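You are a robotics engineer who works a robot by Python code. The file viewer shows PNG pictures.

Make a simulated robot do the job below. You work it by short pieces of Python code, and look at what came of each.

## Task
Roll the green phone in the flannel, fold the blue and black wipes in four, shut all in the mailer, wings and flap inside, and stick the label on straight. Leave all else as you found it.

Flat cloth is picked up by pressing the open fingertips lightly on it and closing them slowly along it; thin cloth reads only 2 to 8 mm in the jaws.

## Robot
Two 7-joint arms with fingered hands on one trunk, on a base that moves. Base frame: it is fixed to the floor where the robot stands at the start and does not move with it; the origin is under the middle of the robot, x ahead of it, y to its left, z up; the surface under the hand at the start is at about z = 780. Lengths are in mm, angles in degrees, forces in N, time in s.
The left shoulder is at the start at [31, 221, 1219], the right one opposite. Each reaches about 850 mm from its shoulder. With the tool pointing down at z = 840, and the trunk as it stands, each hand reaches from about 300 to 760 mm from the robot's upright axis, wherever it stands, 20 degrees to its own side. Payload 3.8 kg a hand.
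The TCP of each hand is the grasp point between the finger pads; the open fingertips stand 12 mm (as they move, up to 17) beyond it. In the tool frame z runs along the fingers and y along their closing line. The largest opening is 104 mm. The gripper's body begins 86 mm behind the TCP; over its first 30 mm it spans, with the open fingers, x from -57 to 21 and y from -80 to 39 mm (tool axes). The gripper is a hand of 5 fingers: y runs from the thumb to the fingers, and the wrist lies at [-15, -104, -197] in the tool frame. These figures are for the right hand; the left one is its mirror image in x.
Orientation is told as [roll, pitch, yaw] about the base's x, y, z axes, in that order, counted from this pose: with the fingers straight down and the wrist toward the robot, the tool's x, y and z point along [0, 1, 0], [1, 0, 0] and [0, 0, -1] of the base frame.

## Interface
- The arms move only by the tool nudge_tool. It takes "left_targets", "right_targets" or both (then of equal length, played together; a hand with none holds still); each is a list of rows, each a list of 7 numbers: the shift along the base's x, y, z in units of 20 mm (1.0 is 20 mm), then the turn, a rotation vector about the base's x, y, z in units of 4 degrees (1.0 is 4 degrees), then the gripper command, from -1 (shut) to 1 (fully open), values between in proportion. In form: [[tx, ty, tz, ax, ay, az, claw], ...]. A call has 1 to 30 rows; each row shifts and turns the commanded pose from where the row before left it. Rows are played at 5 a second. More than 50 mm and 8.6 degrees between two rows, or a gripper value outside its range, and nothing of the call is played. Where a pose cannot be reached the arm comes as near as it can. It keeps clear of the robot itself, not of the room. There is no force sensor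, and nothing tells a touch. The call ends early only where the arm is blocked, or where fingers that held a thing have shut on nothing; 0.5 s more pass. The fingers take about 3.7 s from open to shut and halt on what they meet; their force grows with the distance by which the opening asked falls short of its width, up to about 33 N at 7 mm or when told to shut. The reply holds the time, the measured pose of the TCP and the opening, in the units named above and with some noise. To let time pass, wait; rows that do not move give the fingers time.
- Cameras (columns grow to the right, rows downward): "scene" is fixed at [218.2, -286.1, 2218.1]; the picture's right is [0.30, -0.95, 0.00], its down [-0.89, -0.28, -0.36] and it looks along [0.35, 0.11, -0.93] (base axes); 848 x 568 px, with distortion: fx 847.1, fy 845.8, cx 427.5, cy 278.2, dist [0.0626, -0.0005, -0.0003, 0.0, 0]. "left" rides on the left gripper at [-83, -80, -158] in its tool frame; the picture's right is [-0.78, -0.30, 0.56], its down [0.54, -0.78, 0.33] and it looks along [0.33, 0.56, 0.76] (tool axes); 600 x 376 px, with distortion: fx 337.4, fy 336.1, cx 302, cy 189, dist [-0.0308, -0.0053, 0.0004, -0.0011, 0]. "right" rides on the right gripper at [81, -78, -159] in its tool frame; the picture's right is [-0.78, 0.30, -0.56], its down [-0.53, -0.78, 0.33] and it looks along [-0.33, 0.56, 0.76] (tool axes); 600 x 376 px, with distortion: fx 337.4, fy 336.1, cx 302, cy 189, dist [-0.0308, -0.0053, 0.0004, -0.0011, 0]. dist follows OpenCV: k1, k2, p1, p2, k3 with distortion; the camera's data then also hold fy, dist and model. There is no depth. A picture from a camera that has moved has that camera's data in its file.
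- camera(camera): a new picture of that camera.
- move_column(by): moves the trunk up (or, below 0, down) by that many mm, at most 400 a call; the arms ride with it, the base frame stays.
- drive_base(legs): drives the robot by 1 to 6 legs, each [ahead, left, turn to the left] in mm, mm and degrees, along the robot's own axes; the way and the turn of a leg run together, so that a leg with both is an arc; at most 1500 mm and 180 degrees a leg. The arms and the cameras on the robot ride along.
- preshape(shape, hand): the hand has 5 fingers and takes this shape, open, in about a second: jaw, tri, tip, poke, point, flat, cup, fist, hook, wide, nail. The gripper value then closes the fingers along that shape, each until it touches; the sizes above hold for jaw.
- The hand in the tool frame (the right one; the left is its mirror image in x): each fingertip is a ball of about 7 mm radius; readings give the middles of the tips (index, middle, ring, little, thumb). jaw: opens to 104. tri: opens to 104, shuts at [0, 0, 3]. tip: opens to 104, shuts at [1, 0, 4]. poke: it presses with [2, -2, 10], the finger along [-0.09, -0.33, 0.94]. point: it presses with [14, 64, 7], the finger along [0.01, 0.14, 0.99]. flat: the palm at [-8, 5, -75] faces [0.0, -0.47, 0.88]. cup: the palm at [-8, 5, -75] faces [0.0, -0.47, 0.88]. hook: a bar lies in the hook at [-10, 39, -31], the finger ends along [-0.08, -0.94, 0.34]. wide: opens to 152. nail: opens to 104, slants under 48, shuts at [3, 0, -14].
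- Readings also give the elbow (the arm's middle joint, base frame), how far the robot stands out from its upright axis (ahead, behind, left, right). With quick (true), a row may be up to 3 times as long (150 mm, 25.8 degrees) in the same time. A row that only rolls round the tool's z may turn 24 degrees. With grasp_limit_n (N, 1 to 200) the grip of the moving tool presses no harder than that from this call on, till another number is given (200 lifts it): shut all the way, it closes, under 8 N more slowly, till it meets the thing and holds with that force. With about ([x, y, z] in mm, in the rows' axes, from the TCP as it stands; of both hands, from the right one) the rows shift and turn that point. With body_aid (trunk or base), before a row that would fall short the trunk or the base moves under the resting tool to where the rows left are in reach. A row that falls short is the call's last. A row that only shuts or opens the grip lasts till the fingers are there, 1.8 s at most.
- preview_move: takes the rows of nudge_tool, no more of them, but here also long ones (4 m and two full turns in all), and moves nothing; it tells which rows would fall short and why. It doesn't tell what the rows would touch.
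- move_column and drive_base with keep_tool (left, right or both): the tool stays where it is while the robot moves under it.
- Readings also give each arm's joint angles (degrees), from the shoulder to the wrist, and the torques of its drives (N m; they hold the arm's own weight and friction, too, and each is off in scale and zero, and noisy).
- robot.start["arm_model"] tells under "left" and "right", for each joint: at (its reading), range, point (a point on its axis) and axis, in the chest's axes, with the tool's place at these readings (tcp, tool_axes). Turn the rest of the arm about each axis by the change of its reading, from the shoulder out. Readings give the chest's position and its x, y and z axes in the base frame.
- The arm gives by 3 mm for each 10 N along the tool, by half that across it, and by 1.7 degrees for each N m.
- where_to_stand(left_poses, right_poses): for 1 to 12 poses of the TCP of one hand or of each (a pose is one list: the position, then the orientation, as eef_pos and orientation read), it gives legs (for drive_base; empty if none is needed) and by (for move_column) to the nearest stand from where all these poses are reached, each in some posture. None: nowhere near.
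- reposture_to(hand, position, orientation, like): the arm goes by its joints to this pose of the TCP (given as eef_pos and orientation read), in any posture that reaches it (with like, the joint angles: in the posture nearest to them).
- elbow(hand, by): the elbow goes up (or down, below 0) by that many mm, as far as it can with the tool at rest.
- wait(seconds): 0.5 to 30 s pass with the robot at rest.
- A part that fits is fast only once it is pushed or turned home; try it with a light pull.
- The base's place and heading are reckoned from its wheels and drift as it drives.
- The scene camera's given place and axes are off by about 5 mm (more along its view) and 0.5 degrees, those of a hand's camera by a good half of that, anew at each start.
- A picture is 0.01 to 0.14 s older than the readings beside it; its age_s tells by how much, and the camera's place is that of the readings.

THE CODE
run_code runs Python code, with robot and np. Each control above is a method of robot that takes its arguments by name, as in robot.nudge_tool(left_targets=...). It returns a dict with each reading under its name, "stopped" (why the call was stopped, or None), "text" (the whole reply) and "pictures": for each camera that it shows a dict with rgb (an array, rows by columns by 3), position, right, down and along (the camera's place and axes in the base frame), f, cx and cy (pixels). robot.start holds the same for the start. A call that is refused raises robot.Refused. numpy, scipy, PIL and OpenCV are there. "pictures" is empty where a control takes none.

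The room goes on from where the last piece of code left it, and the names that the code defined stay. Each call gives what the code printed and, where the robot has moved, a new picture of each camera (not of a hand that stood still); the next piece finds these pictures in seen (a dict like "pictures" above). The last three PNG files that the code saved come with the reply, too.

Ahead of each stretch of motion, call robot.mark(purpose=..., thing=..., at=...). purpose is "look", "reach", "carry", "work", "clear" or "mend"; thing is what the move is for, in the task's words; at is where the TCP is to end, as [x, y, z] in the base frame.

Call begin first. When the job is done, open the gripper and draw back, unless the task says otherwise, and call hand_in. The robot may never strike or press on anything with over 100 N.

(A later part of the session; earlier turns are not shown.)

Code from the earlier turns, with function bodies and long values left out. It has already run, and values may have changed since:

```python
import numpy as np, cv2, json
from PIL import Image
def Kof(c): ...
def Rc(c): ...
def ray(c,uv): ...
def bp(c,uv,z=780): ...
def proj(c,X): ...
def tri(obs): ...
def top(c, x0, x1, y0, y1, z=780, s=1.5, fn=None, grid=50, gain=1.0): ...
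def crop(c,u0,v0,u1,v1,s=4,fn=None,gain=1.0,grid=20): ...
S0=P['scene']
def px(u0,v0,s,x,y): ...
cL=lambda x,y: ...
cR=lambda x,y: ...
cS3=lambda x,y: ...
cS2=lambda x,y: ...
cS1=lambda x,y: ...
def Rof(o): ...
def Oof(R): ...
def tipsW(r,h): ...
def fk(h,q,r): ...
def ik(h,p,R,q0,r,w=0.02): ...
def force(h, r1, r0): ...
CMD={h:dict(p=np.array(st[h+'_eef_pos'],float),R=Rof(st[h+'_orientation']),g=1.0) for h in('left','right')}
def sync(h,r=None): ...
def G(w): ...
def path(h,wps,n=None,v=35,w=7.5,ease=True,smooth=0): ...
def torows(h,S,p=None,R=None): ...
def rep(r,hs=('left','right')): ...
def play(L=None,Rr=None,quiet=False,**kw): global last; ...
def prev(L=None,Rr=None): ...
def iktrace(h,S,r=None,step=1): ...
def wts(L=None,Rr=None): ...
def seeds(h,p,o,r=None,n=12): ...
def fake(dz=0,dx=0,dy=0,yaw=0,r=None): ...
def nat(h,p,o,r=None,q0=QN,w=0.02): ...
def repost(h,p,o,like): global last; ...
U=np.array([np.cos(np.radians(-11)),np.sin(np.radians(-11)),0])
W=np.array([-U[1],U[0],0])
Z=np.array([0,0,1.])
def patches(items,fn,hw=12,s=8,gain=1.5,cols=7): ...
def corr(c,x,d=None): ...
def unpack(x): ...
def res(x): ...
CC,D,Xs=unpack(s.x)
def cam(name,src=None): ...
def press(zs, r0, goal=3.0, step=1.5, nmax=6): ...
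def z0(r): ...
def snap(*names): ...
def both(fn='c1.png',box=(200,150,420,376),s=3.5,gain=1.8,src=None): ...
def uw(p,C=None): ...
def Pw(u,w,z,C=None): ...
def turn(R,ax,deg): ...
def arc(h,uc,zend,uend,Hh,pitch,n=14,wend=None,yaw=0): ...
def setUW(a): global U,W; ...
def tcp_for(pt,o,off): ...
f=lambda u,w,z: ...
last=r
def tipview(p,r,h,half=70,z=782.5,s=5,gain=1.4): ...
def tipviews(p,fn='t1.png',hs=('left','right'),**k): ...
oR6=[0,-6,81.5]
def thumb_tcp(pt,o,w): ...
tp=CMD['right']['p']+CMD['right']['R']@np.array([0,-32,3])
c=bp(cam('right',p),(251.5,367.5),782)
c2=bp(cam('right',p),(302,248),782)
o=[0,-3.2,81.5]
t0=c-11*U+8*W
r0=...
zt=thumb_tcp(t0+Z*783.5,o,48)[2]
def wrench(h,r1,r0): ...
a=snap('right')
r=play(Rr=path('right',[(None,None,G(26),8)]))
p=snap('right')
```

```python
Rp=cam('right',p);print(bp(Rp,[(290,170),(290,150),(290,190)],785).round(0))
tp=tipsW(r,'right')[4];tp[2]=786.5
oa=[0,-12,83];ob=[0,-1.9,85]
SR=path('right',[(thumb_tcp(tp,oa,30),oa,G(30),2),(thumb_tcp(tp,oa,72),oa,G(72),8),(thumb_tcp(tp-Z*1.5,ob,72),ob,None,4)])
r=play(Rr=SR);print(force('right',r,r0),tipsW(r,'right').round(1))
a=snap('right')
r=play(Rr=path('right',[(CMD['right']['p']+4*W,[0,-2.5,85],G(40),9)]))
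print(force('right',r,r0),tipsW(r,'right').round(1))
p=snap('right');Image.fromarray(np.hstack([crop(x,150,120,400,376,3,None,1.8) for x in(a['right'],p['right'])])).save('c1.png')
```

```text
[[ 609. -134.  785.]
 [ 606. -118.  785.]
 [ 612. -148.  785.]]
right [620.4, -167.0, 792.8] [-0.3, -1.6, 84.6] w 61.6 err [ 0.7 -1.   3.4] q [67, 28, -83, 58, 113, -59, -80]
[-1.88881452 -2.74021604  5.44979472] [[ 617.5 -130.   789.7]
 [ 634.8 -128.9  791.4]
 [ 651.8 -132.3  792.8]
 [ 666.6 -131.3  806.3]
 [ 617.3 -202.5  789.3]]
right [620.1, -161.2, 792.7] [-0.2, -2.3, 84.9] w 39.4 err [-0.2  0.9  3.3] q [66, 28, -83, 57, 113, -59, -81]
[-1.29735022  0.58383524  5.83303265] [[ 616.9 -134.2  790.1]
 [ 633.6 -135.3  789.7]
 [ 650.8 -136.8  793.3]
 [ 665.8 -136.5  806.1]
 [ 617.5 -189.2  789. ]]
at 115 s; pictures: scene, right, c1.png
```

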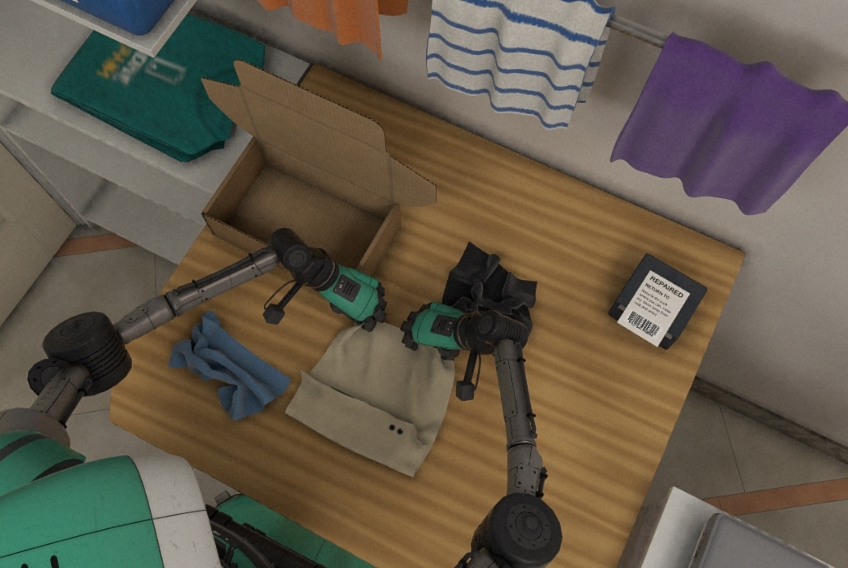

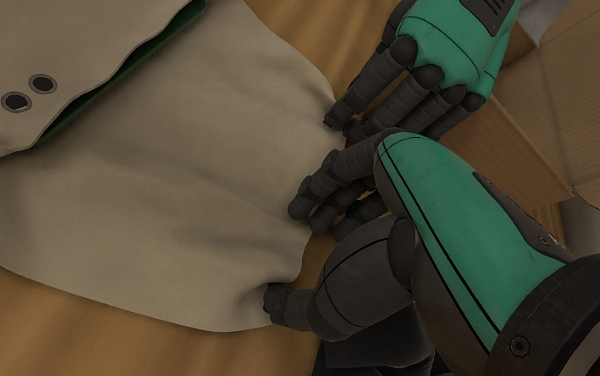

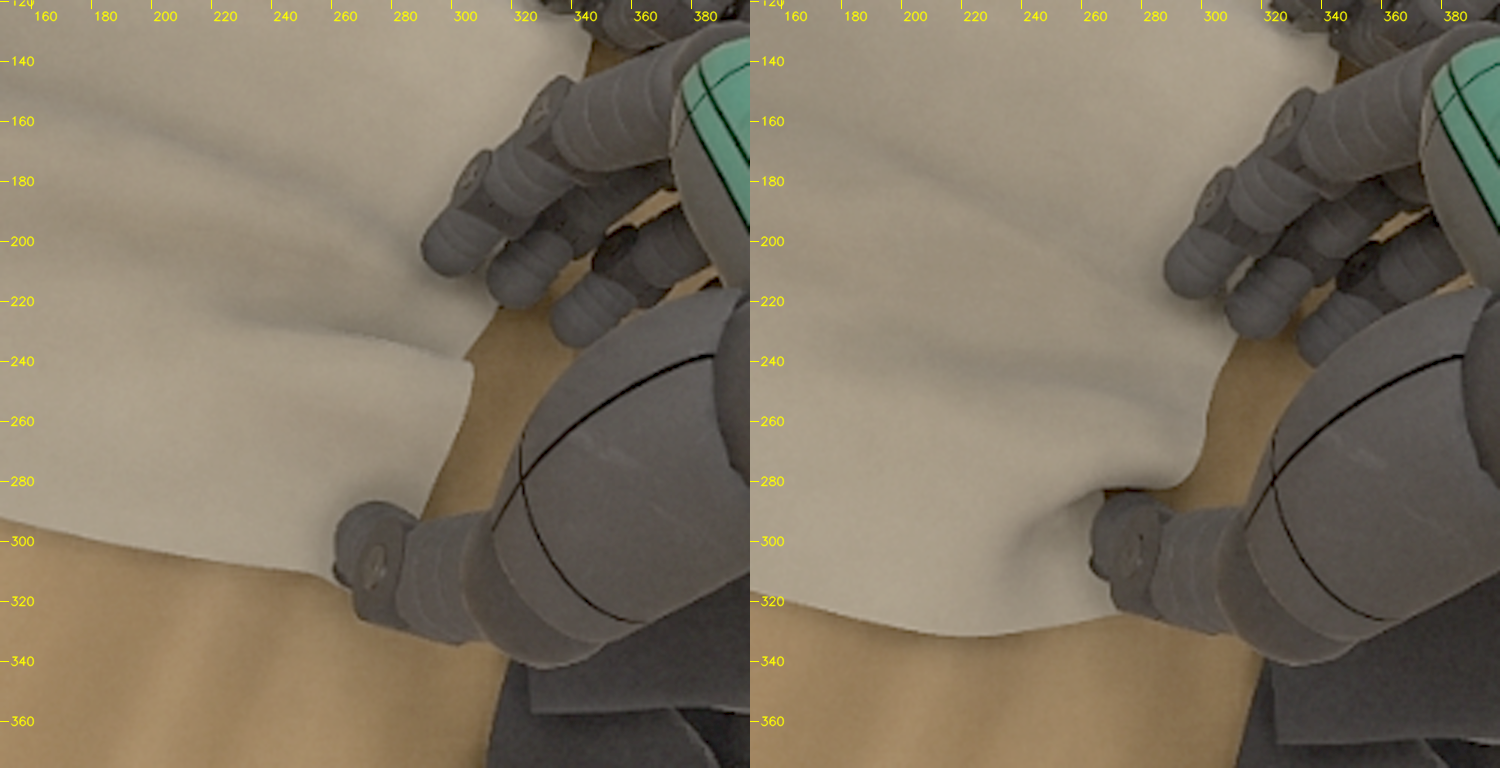

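```python
r=play(Rr=path('right',[(CMD['right']['p']+Z*.5,None,-1,11),(None,None,-1,1)]))
print(force('right',r,r0),r['right_fingertips']);rep(r)
p=snap();both(src=p,box=(150,150,450,376),s=2.6)
top(cam('scene',p),300,720,-300,130,z=788,s=2.4,fn='t1.png',gain=1.2)
```

```text
right [620.4, -162.1, 791.3] [-0.1, -2.5, 85.0] w 4.6 err [ 0.1 -0.   1.4] q [66, 28, -83, 57, 114, -59, -81]
[-2.18219873 -1.79313286  4.42019285] [[8.3, 7.9, 4.2], [-9.6, 8.0, 3.1], [-27.8, 3.2, -0.2], [-42.7, 5.8, -11.1], [0.1, -0.8, 0.1]]
left [630.2, -28.6, 789.9] [2.5, -1.6, -98.6] w 5.7 err [-0.4  0.   1.4] q [51, 24, -58, 66, 84, -63, -68]
right [620.4, -162.1, 791.3] [-0.1, -2.5, 85.0] w 4.6 err [ 0.1 -0.   1.4] q [66, 28, -83, 57, 114, -59, -81]
at 119 s; pictures: scene, right, c1.png, t1.png
```

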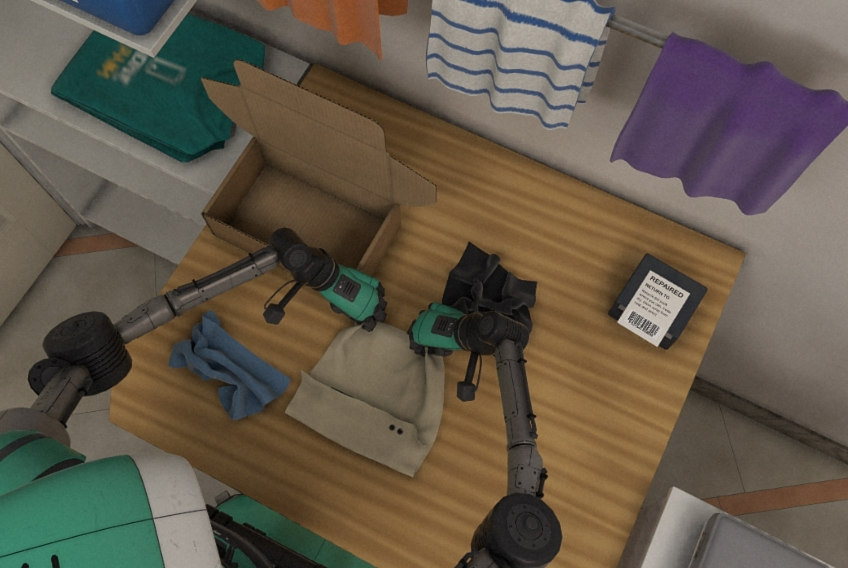

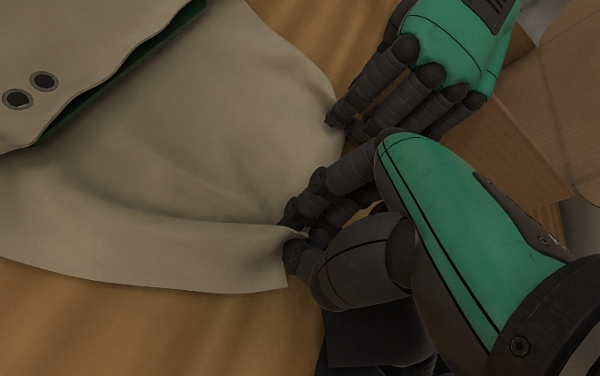

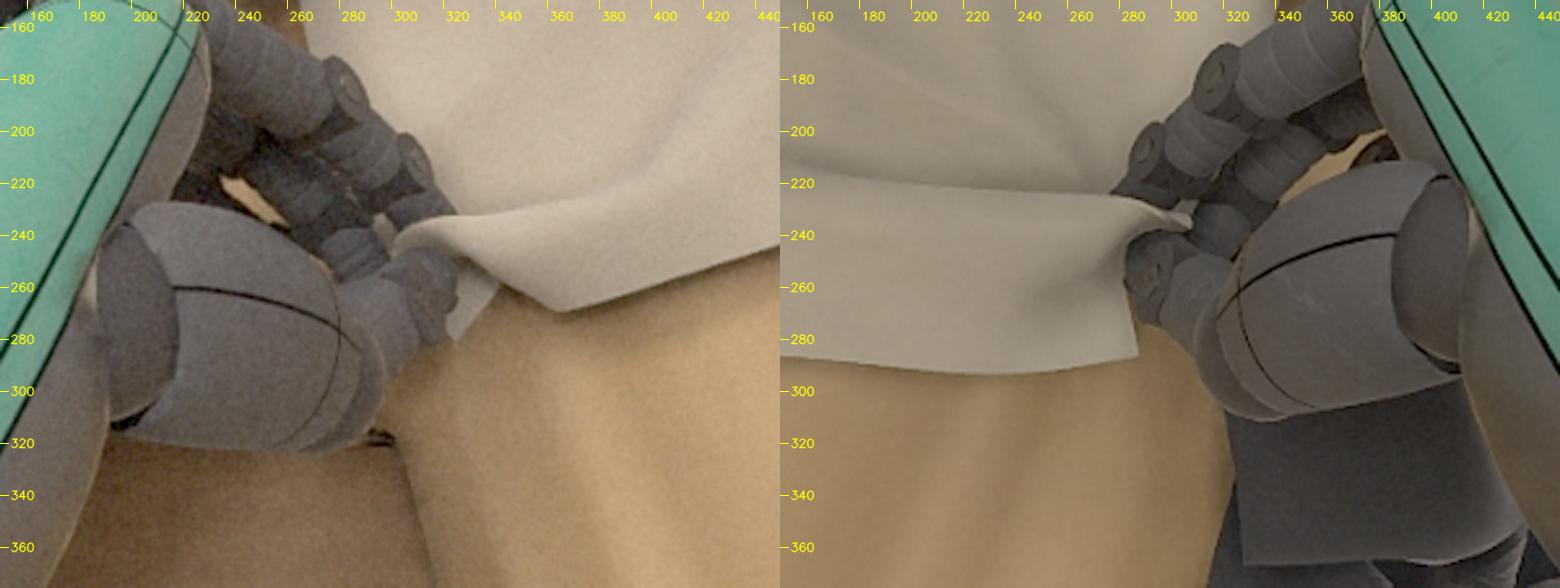

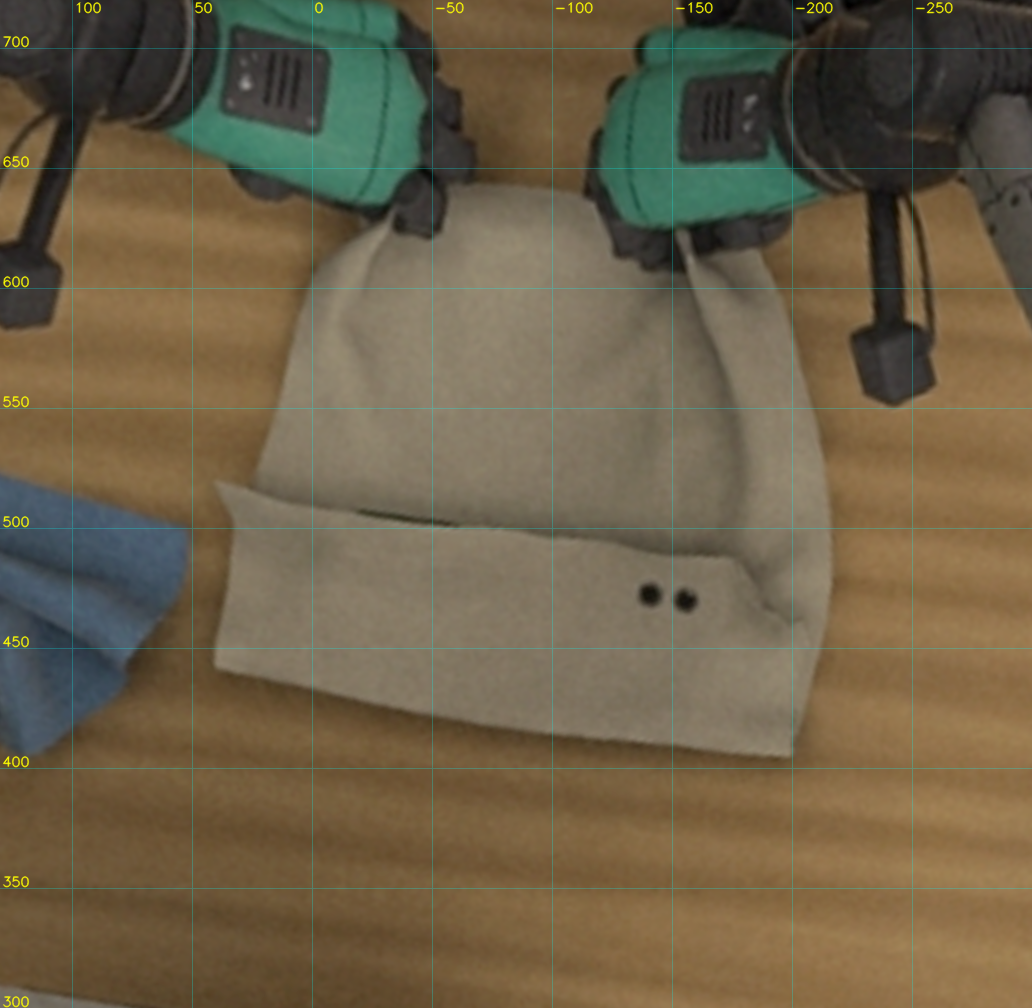

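```python
print(uw(CMD['left']['p']),uw(CMD['right']['p']))
SL=arc('left',0,803,-79,105,-20,n=20,wend=80);SR=arc('right',0,804,-76,108,-20,n=20,wend=-54)
iktrace('left',SL,step=10);iktrace('right',SR,step=10)
robot.mark(purpose='work',thing='flannel',at=list(SR[-1][0]))
r=play(SL,SR)
p=snap()
top(cam('scene',p),260,700,-300,130,z=790,s=2.4,fn='t1.png',gain=1.2)
```

```text
[159.9  86.1 788.5] [169.5 -47.5 789.9]
0 [630. -29. 798.] [  3.  -1. -99.] [ 51.  25. -58.  68.  84. -63. -66.] 0.0 0.0 elbow [ 398.  284. 1042.]
10 [489. -11. 900.] [ 14.  -1. -99.] [ 41.  50. -57. 124.  66. -58. -35.] 0.0 0.0 elbow [ 341.  402. 1062.]
19 [393.   1. 803.] [ 23.  -1. -99.] [ 19.  55. -65. 132.  29. -42. -25.] 0.0 0.0 elbow [ 267.  433. 1040.]
0 [ 620. -162.  800.] [-1. -2. 85.] [ 67.  29. -83.  59. 113. -59. -80.] 0.0 0.0 elbow [ 326. -370. 1099.]
10 [ 475. -144.  904.] [-11.  -2.  85.] [ 72.  62. -87. 121.  92. -44. -48.] 0.0 0.0 elbow [ 215. -483. 1158.]
19 [ 377. -132.  804.] [-20.  -1.  86.] [ 52.  69. -96. 132.  45. -27. -28.] 0.0 0.0 elbow [ 159. -492. 1129.]
left [393.0, 1.1, 803.0] [22.5, -1.0, -98.9] w 5.6 err [-0.4  0.4  0. ] q [20, 56, -66, 132, 28, -42, -24]
right [376.1, -132.5, 802.9] [-20.1, -1.1, 85.7] w 2.5 err [-0.5 -0.2 -1.1] q [52, 69, -96, 132, 45, -26, -28]
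at 124 s; pictures: scene, right, left, t1.png
```

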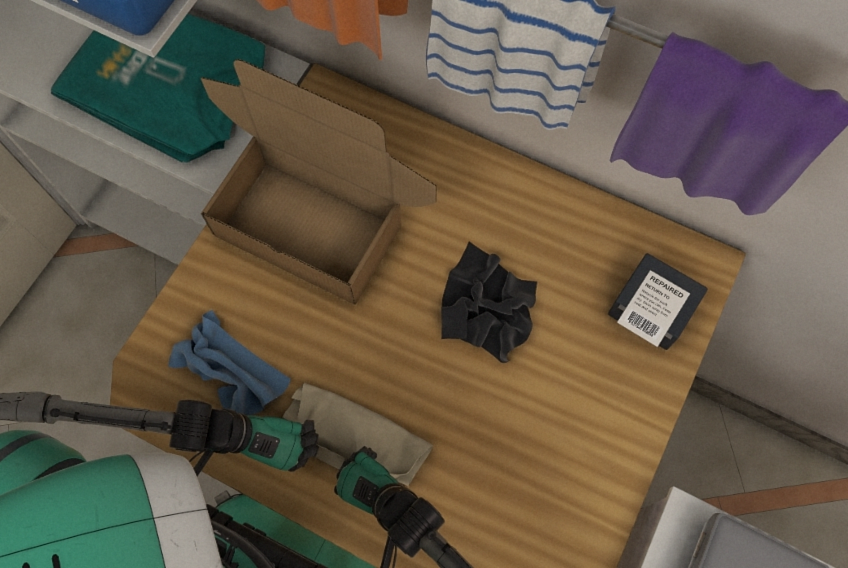

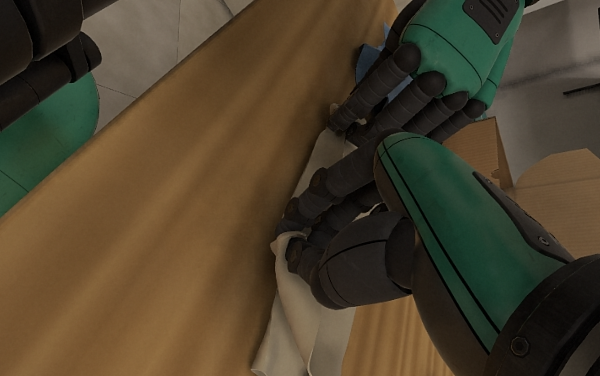

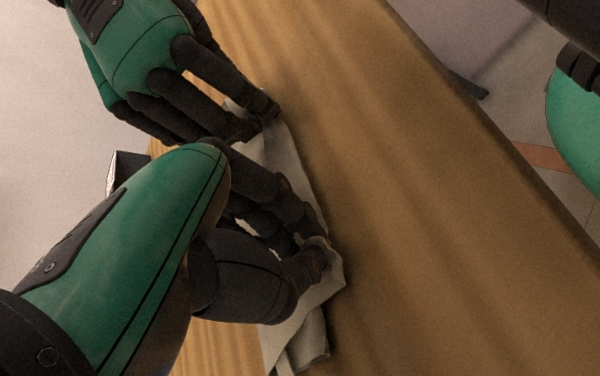

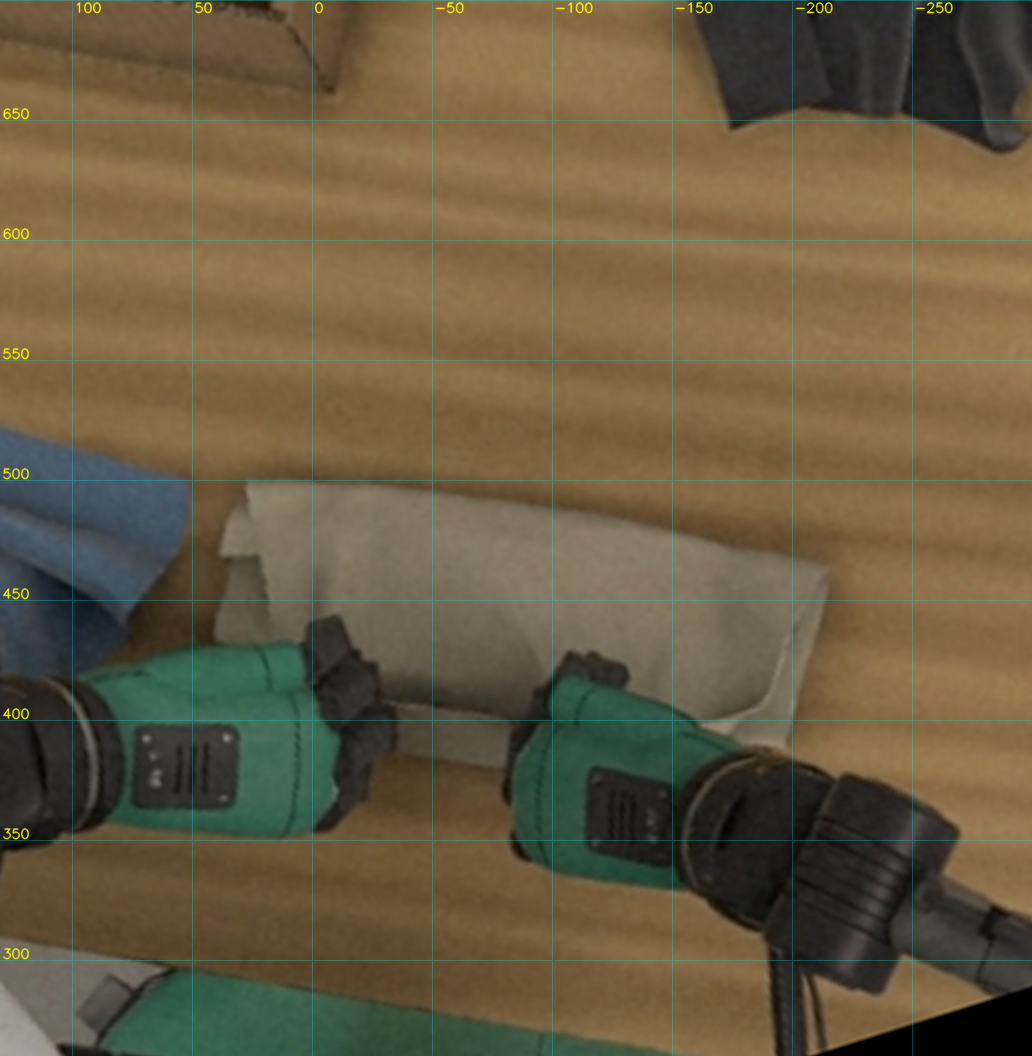

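```python
robot.mark(purpose='clear',thing='flannel',at=[430,-300,900])
SL=path('left',[(None,None,G(18),3),(Pw(-84,84,806),None,G(32),3),(Pw(-84,90,840),None,G(45),2)])
SR=path('right',[(None,None,G(18),3),(Pw(-81,-58,807),None,G(32),3),(Pw(-81,-66,840),None,G(45),2)])
r=play(SL,SR,quiet=True)
robot.mark(purpose='reach',thing='phone in the flannel',at=[452,-89,795])
SL=path('left',[([440,40,880],[0,-2,-50],G(80),7),([450,-10,885],[0,-1.5,-9],G(104),6)],smooth=1)
SR=path('right',[([440,-270,890],[0,0,55],G(50),6),([480,-340,900],[0,0,30],None,5)],smooth=1)
iktrace('left',SL,step=6);iktrace('right',SR,step=10)
r=play(SL,SR)
p=snap()
top(cam('scene',p),330,560,-260,90,z=790,s=3.6,fn='t1.png',gain=1.3,grid=20)
top(cam('left',p),330,560,-260,90,z=790,s=3.6,fn='t2.png',gain=1.2,grid=20)
```

```text
0 [397.  15. 846.] [ 19.  -3. -92.] [ 21.  61. -61. 140.  31. -46. -15.] 0.0 0.0 elbow [ 270.  448. 1063.]
6 [439.  37. 879.] [ -0.  -2. -50.] [ 16.  57. -46. 141.  30. -62.  27.] 0.0 0.0 elbow [ 265.  440. 1049.]
12 [450. -10. 885.] [-0. -1. -9.] [ 17.  27. -55. 135.  -7. -98.  58.] 0.0 0.0 elbow [266. 318. 958.]
0 [ 382. -165.  848.] [-17.  -2.  81.] [ 58.  78. -94. 137.  61. -29. -33.] 0.0 0.0 elbow [ 134. -505. 1165.]
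10 [ 480. -340.  900.] [ 0.  0. 30.] [ 68.  87. -85. 119.  83. -36.  -8.] 0.0 0.0 elbow [ 103. -511. 1201.]
left [449.4, -9.4, 885.6] [0.0, -1.5, -9.0] w 101.3 err [-0.6  0.6  0.6] q [17, 27, -55, 135, -7, -98, 58]
right [480.3, -340.7, 899.2] [-0.1, -0.1, 30.1] w 48.5 err [ 0.3 -0.7 -0.8] q [66, 87, -83, 119, 83, -36, -8]
at 130 s; pictures: scene, right, left, t1.png, t2.png
```

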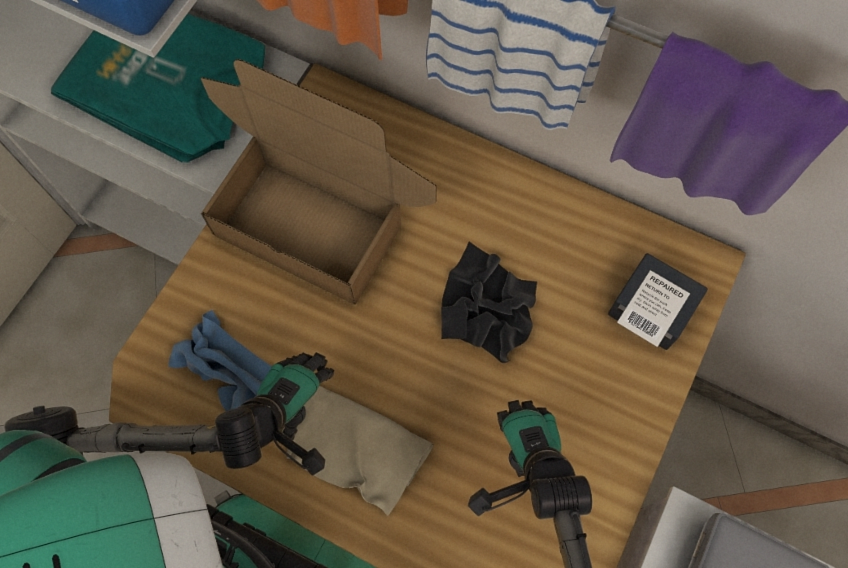

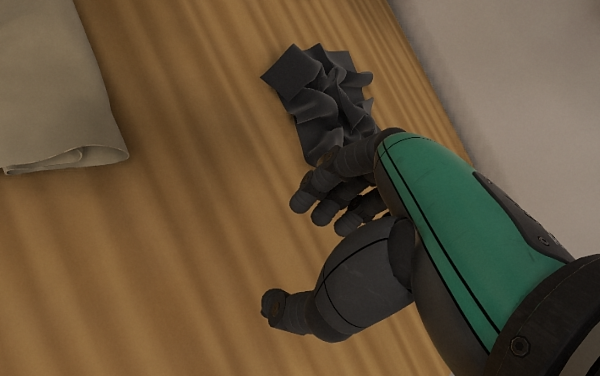

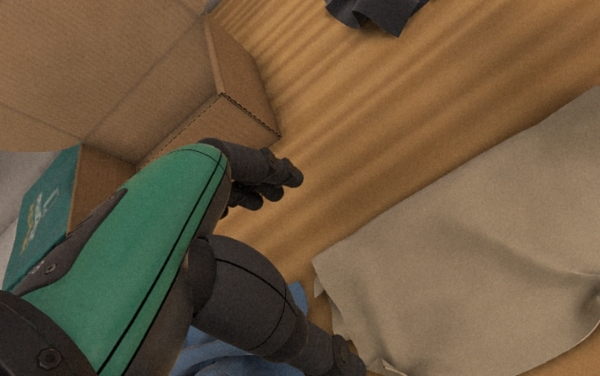

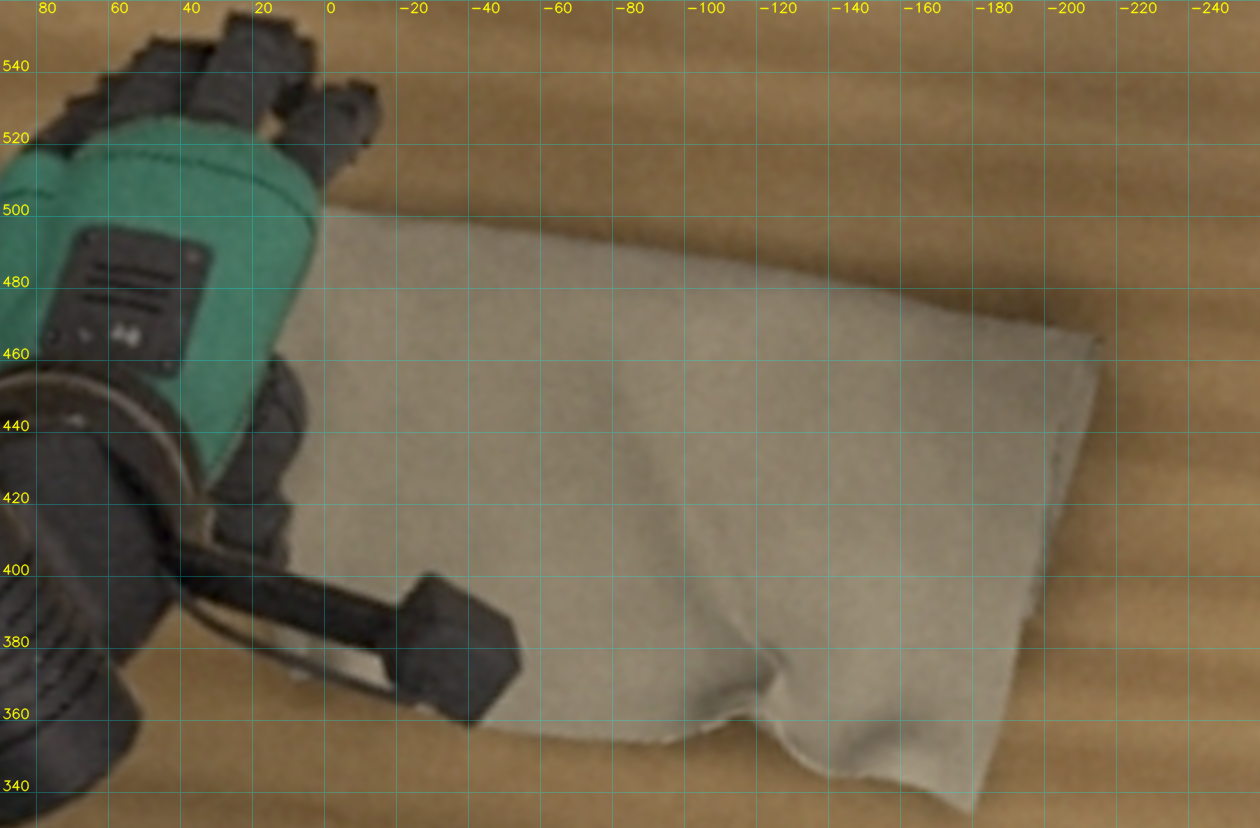

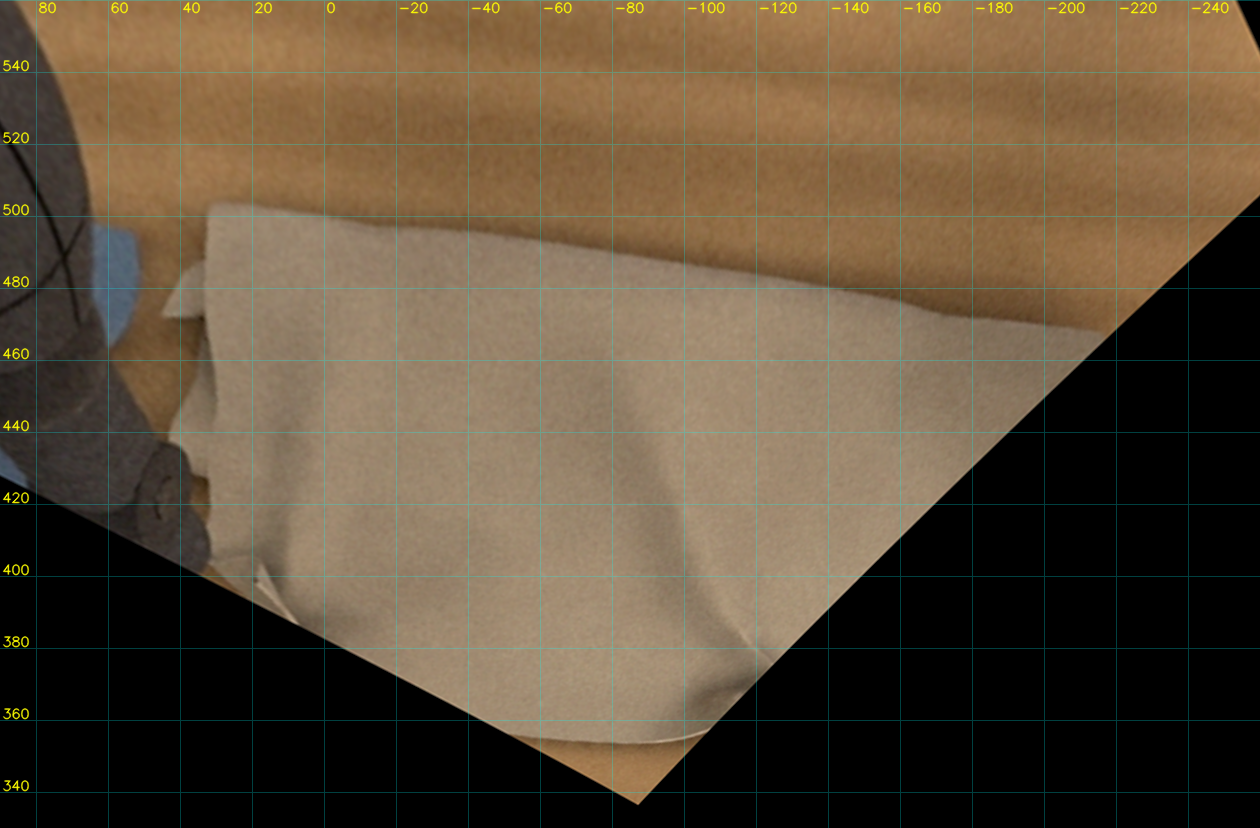

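```python
P8=p
Sc=corr(S0,CC['S'])
it=[('FRtop',S0,cS1(718,1017)),('FRtopL',P8['left'],(220,93)),('FRbot',S0,cS1(741,1094)),('FRbotL',P8['left'],(281,136)),('FLtop',S0,cS1(130,734)),('FLbot',S0,cS1(176,818)),('BRtop',S0,cS1(916,695)),('BRtopL',P8['left'],(208,13)),('BLtop',S0,cS1(335,428)),('BLtopL',P8['left'],(79,144)),('inBL',S0,cS1(382,537)),('inBR',S0,cS1(860,757))]
patches(it,'c1.png',hw=16,s=8,cols=6)
Lp=cam('left',P8)
print(tri([(Sc,cS1(718,1017)),(Lp,(220,93))]),tri([(Sc,cS1(741,1094)),(Lp,(281,136))]),tri([(Sc,cS1(916,695)),(Lp,(208,13))]),tri([(Sc,cS1(335,428)),(Lp,(79,144))]))
for z in (858,862,866): print(z,[bp(Sc,cS1(*a),z).round(1)[:2].tolist() for a in[(718,1017),(130,734),(916,695),(335,428)]])
print([bp(Sc,cS1(*a),781.5).round(1)[:2].tolist() for a in[(741,1094),(176,818),(925,790)]],[bp(Sc,cS1(*a),784).round(1)[:2].tolist() for a in[(382,537),(860,757)]])
top(Sc,640,920,-60,330,z=862,s=3.4,fn='t1.png',gain=1.4,grid=20)
```

```text
(array([665.1,  -2.2, 875.9]), [2.4, 2.4]) (array([665.4,  -4.7, 779.9]), [1.9, 1.9]) (array([836. , -34.4, 871.8]), [1.9, 1.9]) (array([879.1, 257. , 877.6]), [4.1, 4.1])
858 [[671.3, -0.8], [719.7, 289.7], [842.3, -33.7], [890.9, 261.2]]
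862 [[670.0, -1.6], [718.2, 288.0], [840.4, -34.4], [888.9, 259.6]]
866 [[668.7, -2.5], [716.8, 286.3], [838.6, -35.2], [886.9, 258.0]]
[[665.0, -6.9], [714.7, 285.4], [832.1, -38.8]] [[879.0, 248.0], [838.0, -5.2]]
at 130 s; pictures: c1.png, t1.png
```

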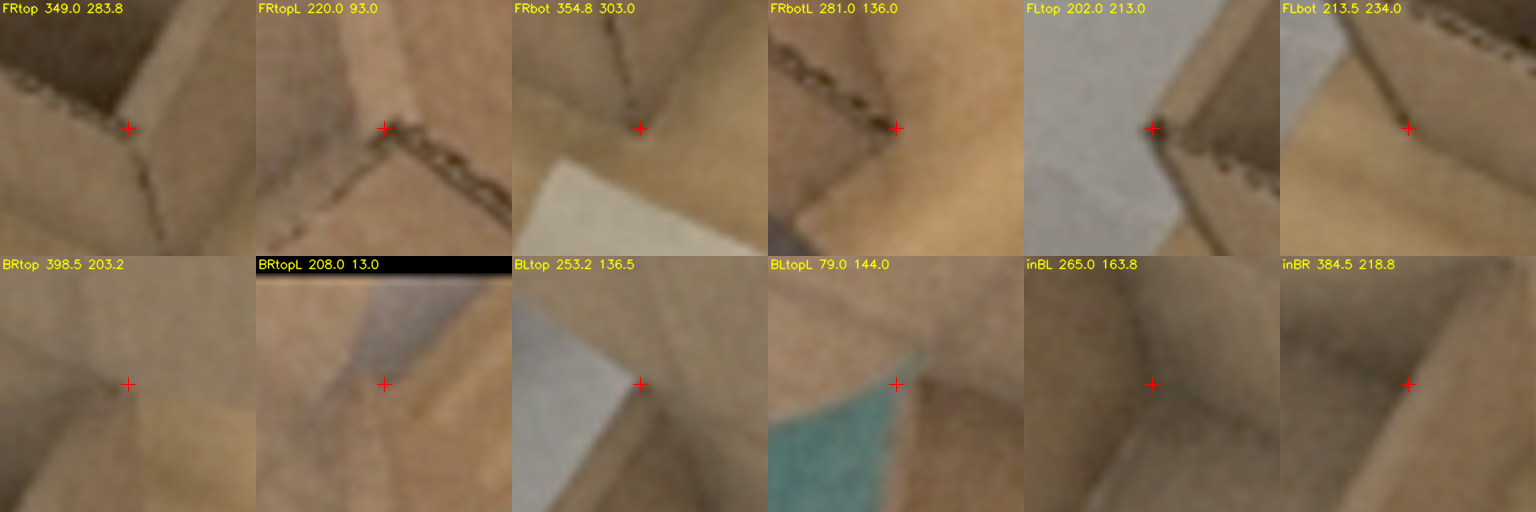

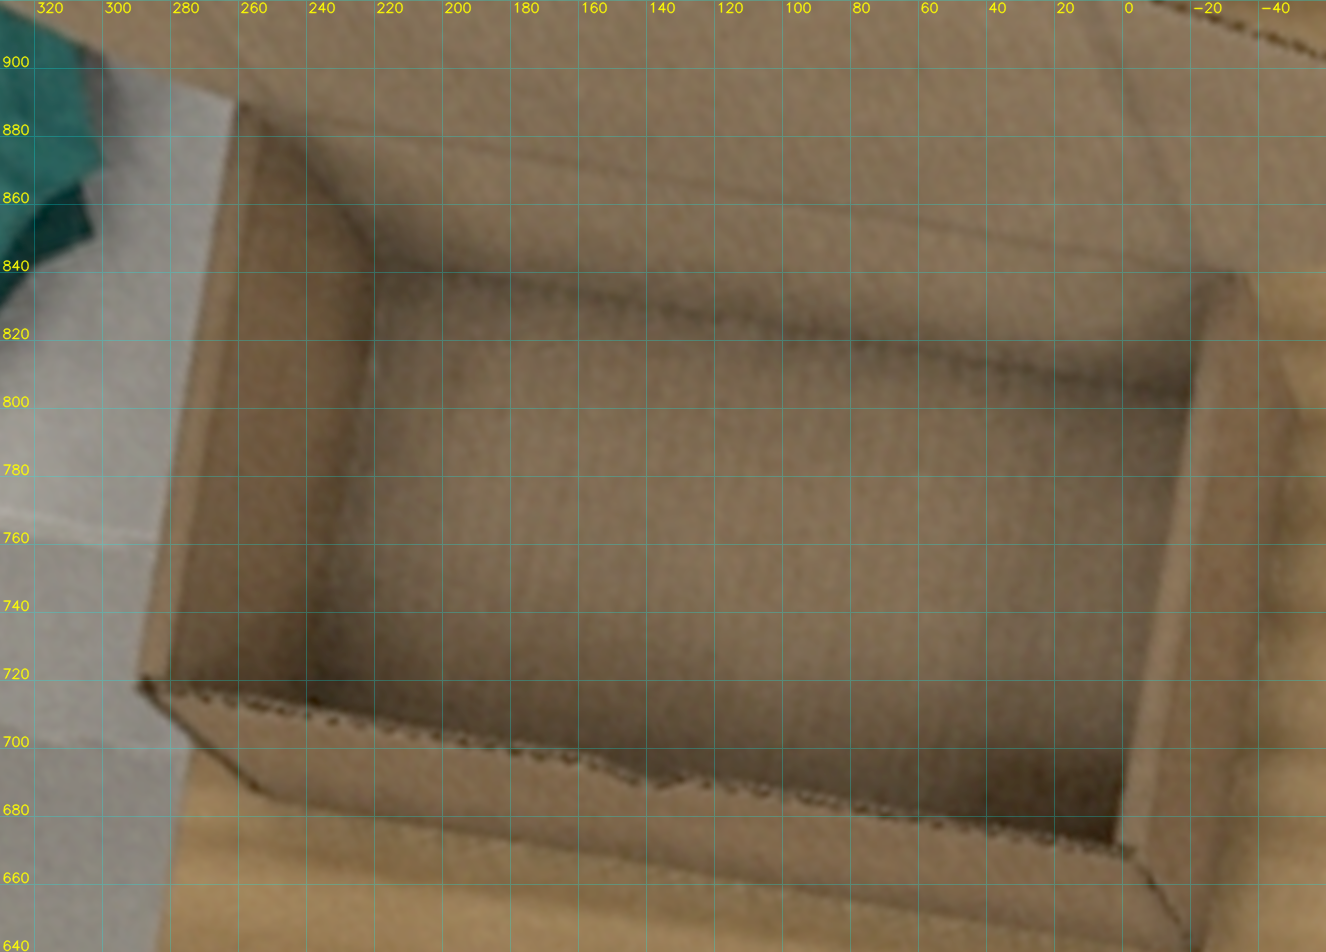

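```python
M0=np.array([689.7,139.7,0]);am=-9.64
Um=np.array([np.cos(np.radians(am)),np.sin(np.radians(am)),0]);Wm=np.array([-Um[1],Um[0],0])
def Pm(u,w,z): return M0+u*Um+w*Wm+z*Z
g0=np.array([448.0,-86.2,0])
robot.mark(purpose='reach',thing='phone in the flannel',at=list(g0+Z*793))
r0=z0(play(path('left',[(g0+Z*835,[0,-1,-8.5],1,4),(g0+Z*799,None,None,3)],smooth=1)))
r=press({'left':792.5},r0,goal=1.5,step=1.2,nmax=3)
zc=r['left_eef_pos'][2]
a=snap('left')
r=play(path('left',[(g0+Z*(zc+.6),None,G(92),2),(None,None,G(62),9),(None,None,None,2)]),grasp_limit_n=18)
print(r['left_fingertips'])
p=snap('left');Image.fromarray(np.hstack([crop(x,200,80,600,376,2,None,1.4) for x in(a['left'],p['left'])])).save('c1.png')
```

```text
left [448.1, -85.2, 799.4] [0.2, -1.2, -8.5] w 101.3 err [0.1 1.  0.4] q [18, 16, -64, 113, -15, -89, 65]
left 792.5 e -0.3 F [ 0.1  0.5 -0.2]
left 791.3 e 0.2 F [-0.6  1.5  2. ]
left [447.9, -85.7, 793.5] [0.2, -0.7, -8.6] w 75.3 err [-0.1  0.5  1. ] q [18, 16, -64, 112, -15, -88, 65]
[[-5.9, 44.1, 4.2], [10.9, 45.1, 3.6], [27.6, 44.0, 0.0], [42.1, 40.8, -12.0], [0.4, -44.3, 2.9]]
at 138 s; pictures: scene, left, c1.png
```

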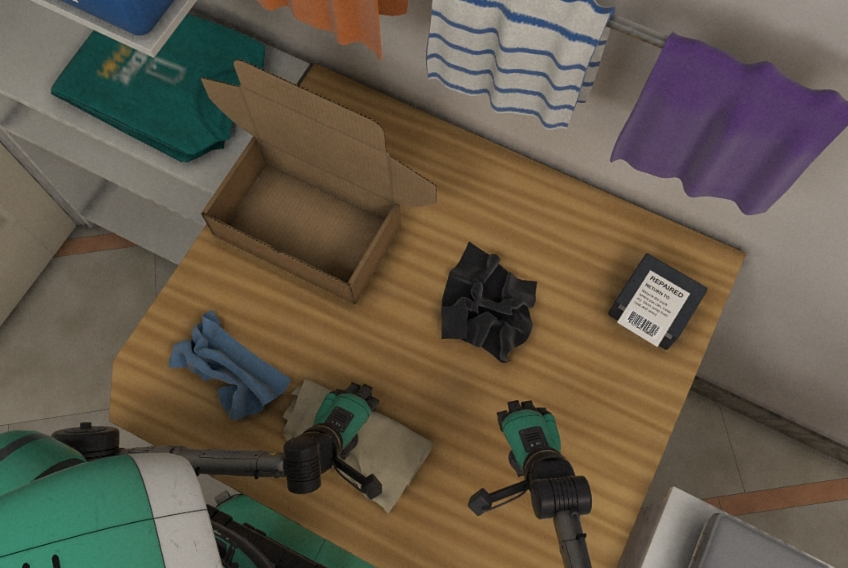

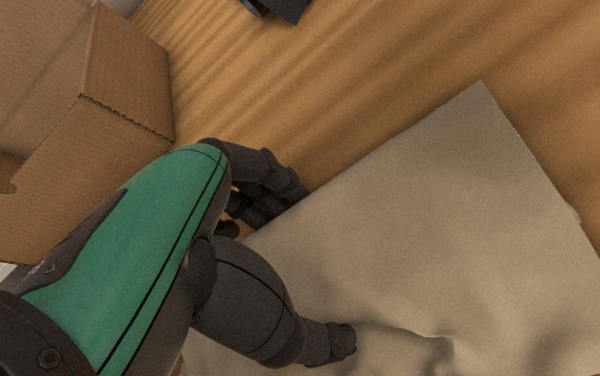

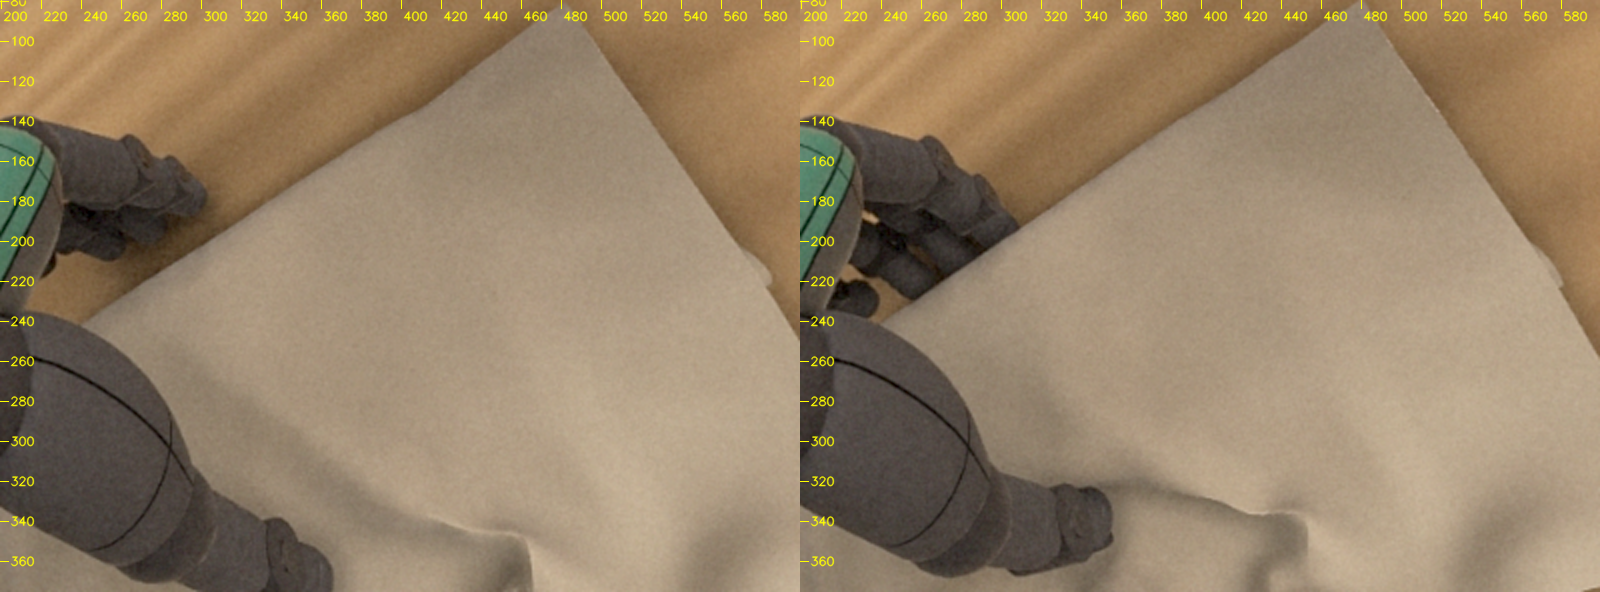

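```python
robot.mark(purpose='carry',thing='phone in the flannel',at=list(Pm(72,0,797)))
r0=last
r=play(path('left',[(g0+Z*802,None,None,2),(g0+Z*850+[4,0,0],None,None,4)]))
print(force('left',r,r0),r['left_fingertips'])
p=snap();Image.fromarray(np.hstack([crop(p['left'],200,0,600,376,2,None,1.4),crop(p['right'],0,0,300,376,2,None,1.6)])).save('c1.png')
```

```text
left [451.9, -84.8, 850.6] [0.1, -0.9, -8.5] w 62.8 err [-0.1  1.4  0.6] q [21, 14, -62, 119, -12, -97, 61]
STOPPED stopped in row 6 (left hand): the held thing left the tool; the commanded pose is now the measured one
t: 140.7
left_eef_pos: [451.9, -84.8, 850.6]
left_orientation: [0.1, -0.9, -8.5]
left_gripper_width: 62.8
left_shape: jaw
left_fingertips: [[-6.5, 36.5, 4.0], [11.0, 37.3, 3.8], [27.3, 38.7, -0.1], [42.9, 40.7, -11.6], [0.5, -37.6, 2.4]]
left_joint angles: [20.9, 14.5, -62.0, 119.0, -12.3, -96.6, 61.1]
left_joint torques: [9.11, -3.9, 3.26, 6.35, -1.05, 0.6, -0.03]
left_elbow: [276.0, 250.9, 946.0]
right_eef_pos: [480.3, -340.8, 899.1]
right_orientation: [-0.1, -0.1, 30.1]
right_gripper_width: 48.5
right_shape: jaw
right_fingertips: [[6.3, 32.1, 4.3], [-10.5, 31.8, 4.4], [-27.9, 32.0, 0.2], [-
[-1.19359554  2.36061961 -0.47214326] [[-6.5, 36.5, 4.0], [11.0, 37.3, 3.8], [27.3, 38.7, -0.1], [42.9, 40.7, -11.6], [0.5, -37.6, 2.4]]
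at 141 s; pictures: scene, left, c1.png
```

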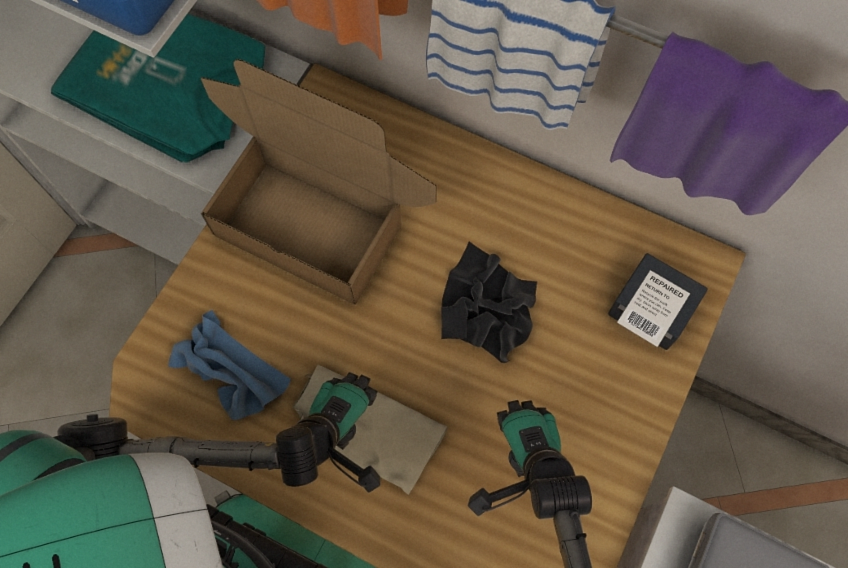

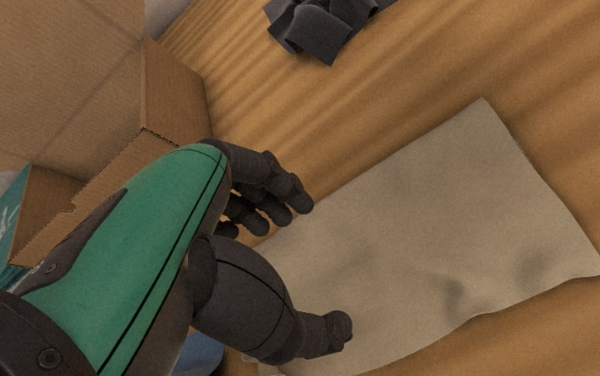

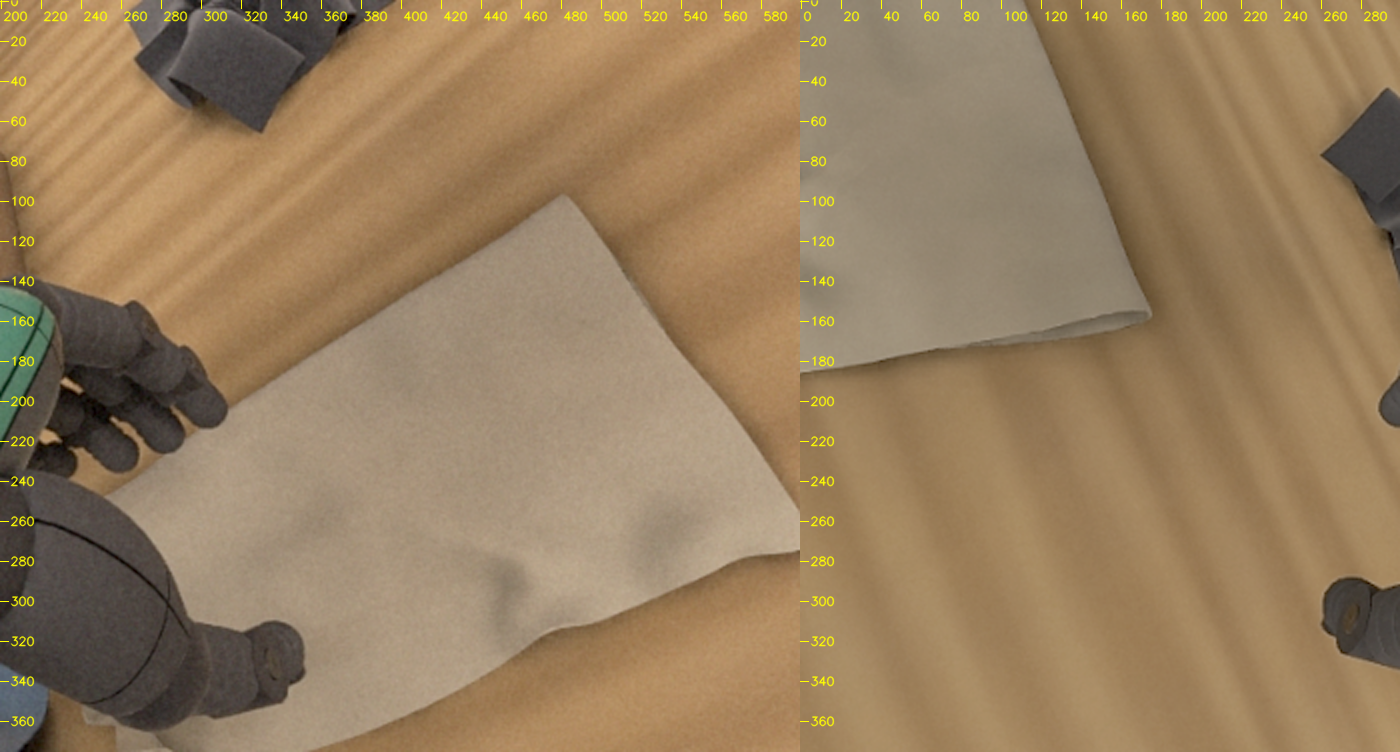

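```python
P9=p
top(cam('scene',p),350,580,-270,80,z=790,s=3.6,fn='t1.png',gain=1.3,grid=20)
im=top(cam('left',p),350,580,-270,80,z=790,s=3.6,gain=1.0,grid=0).astype(float)
g=cv2.GaussianBlur(im.mean(2),(0,0),2);g=np.clip((g-cv2.GaussianBlur(g,(0,0),40))*9+128,0,255)
Image.fromarray(g.astype(np.uint8)).save('t2.png')
top(cam('left',p),350,580,-270,80,z=790,s=3.6,fn='t3.png',gain=1.2,grid=20)
```

```text
at 141 s; pictures: t1.png, t2.png, t3.png
```

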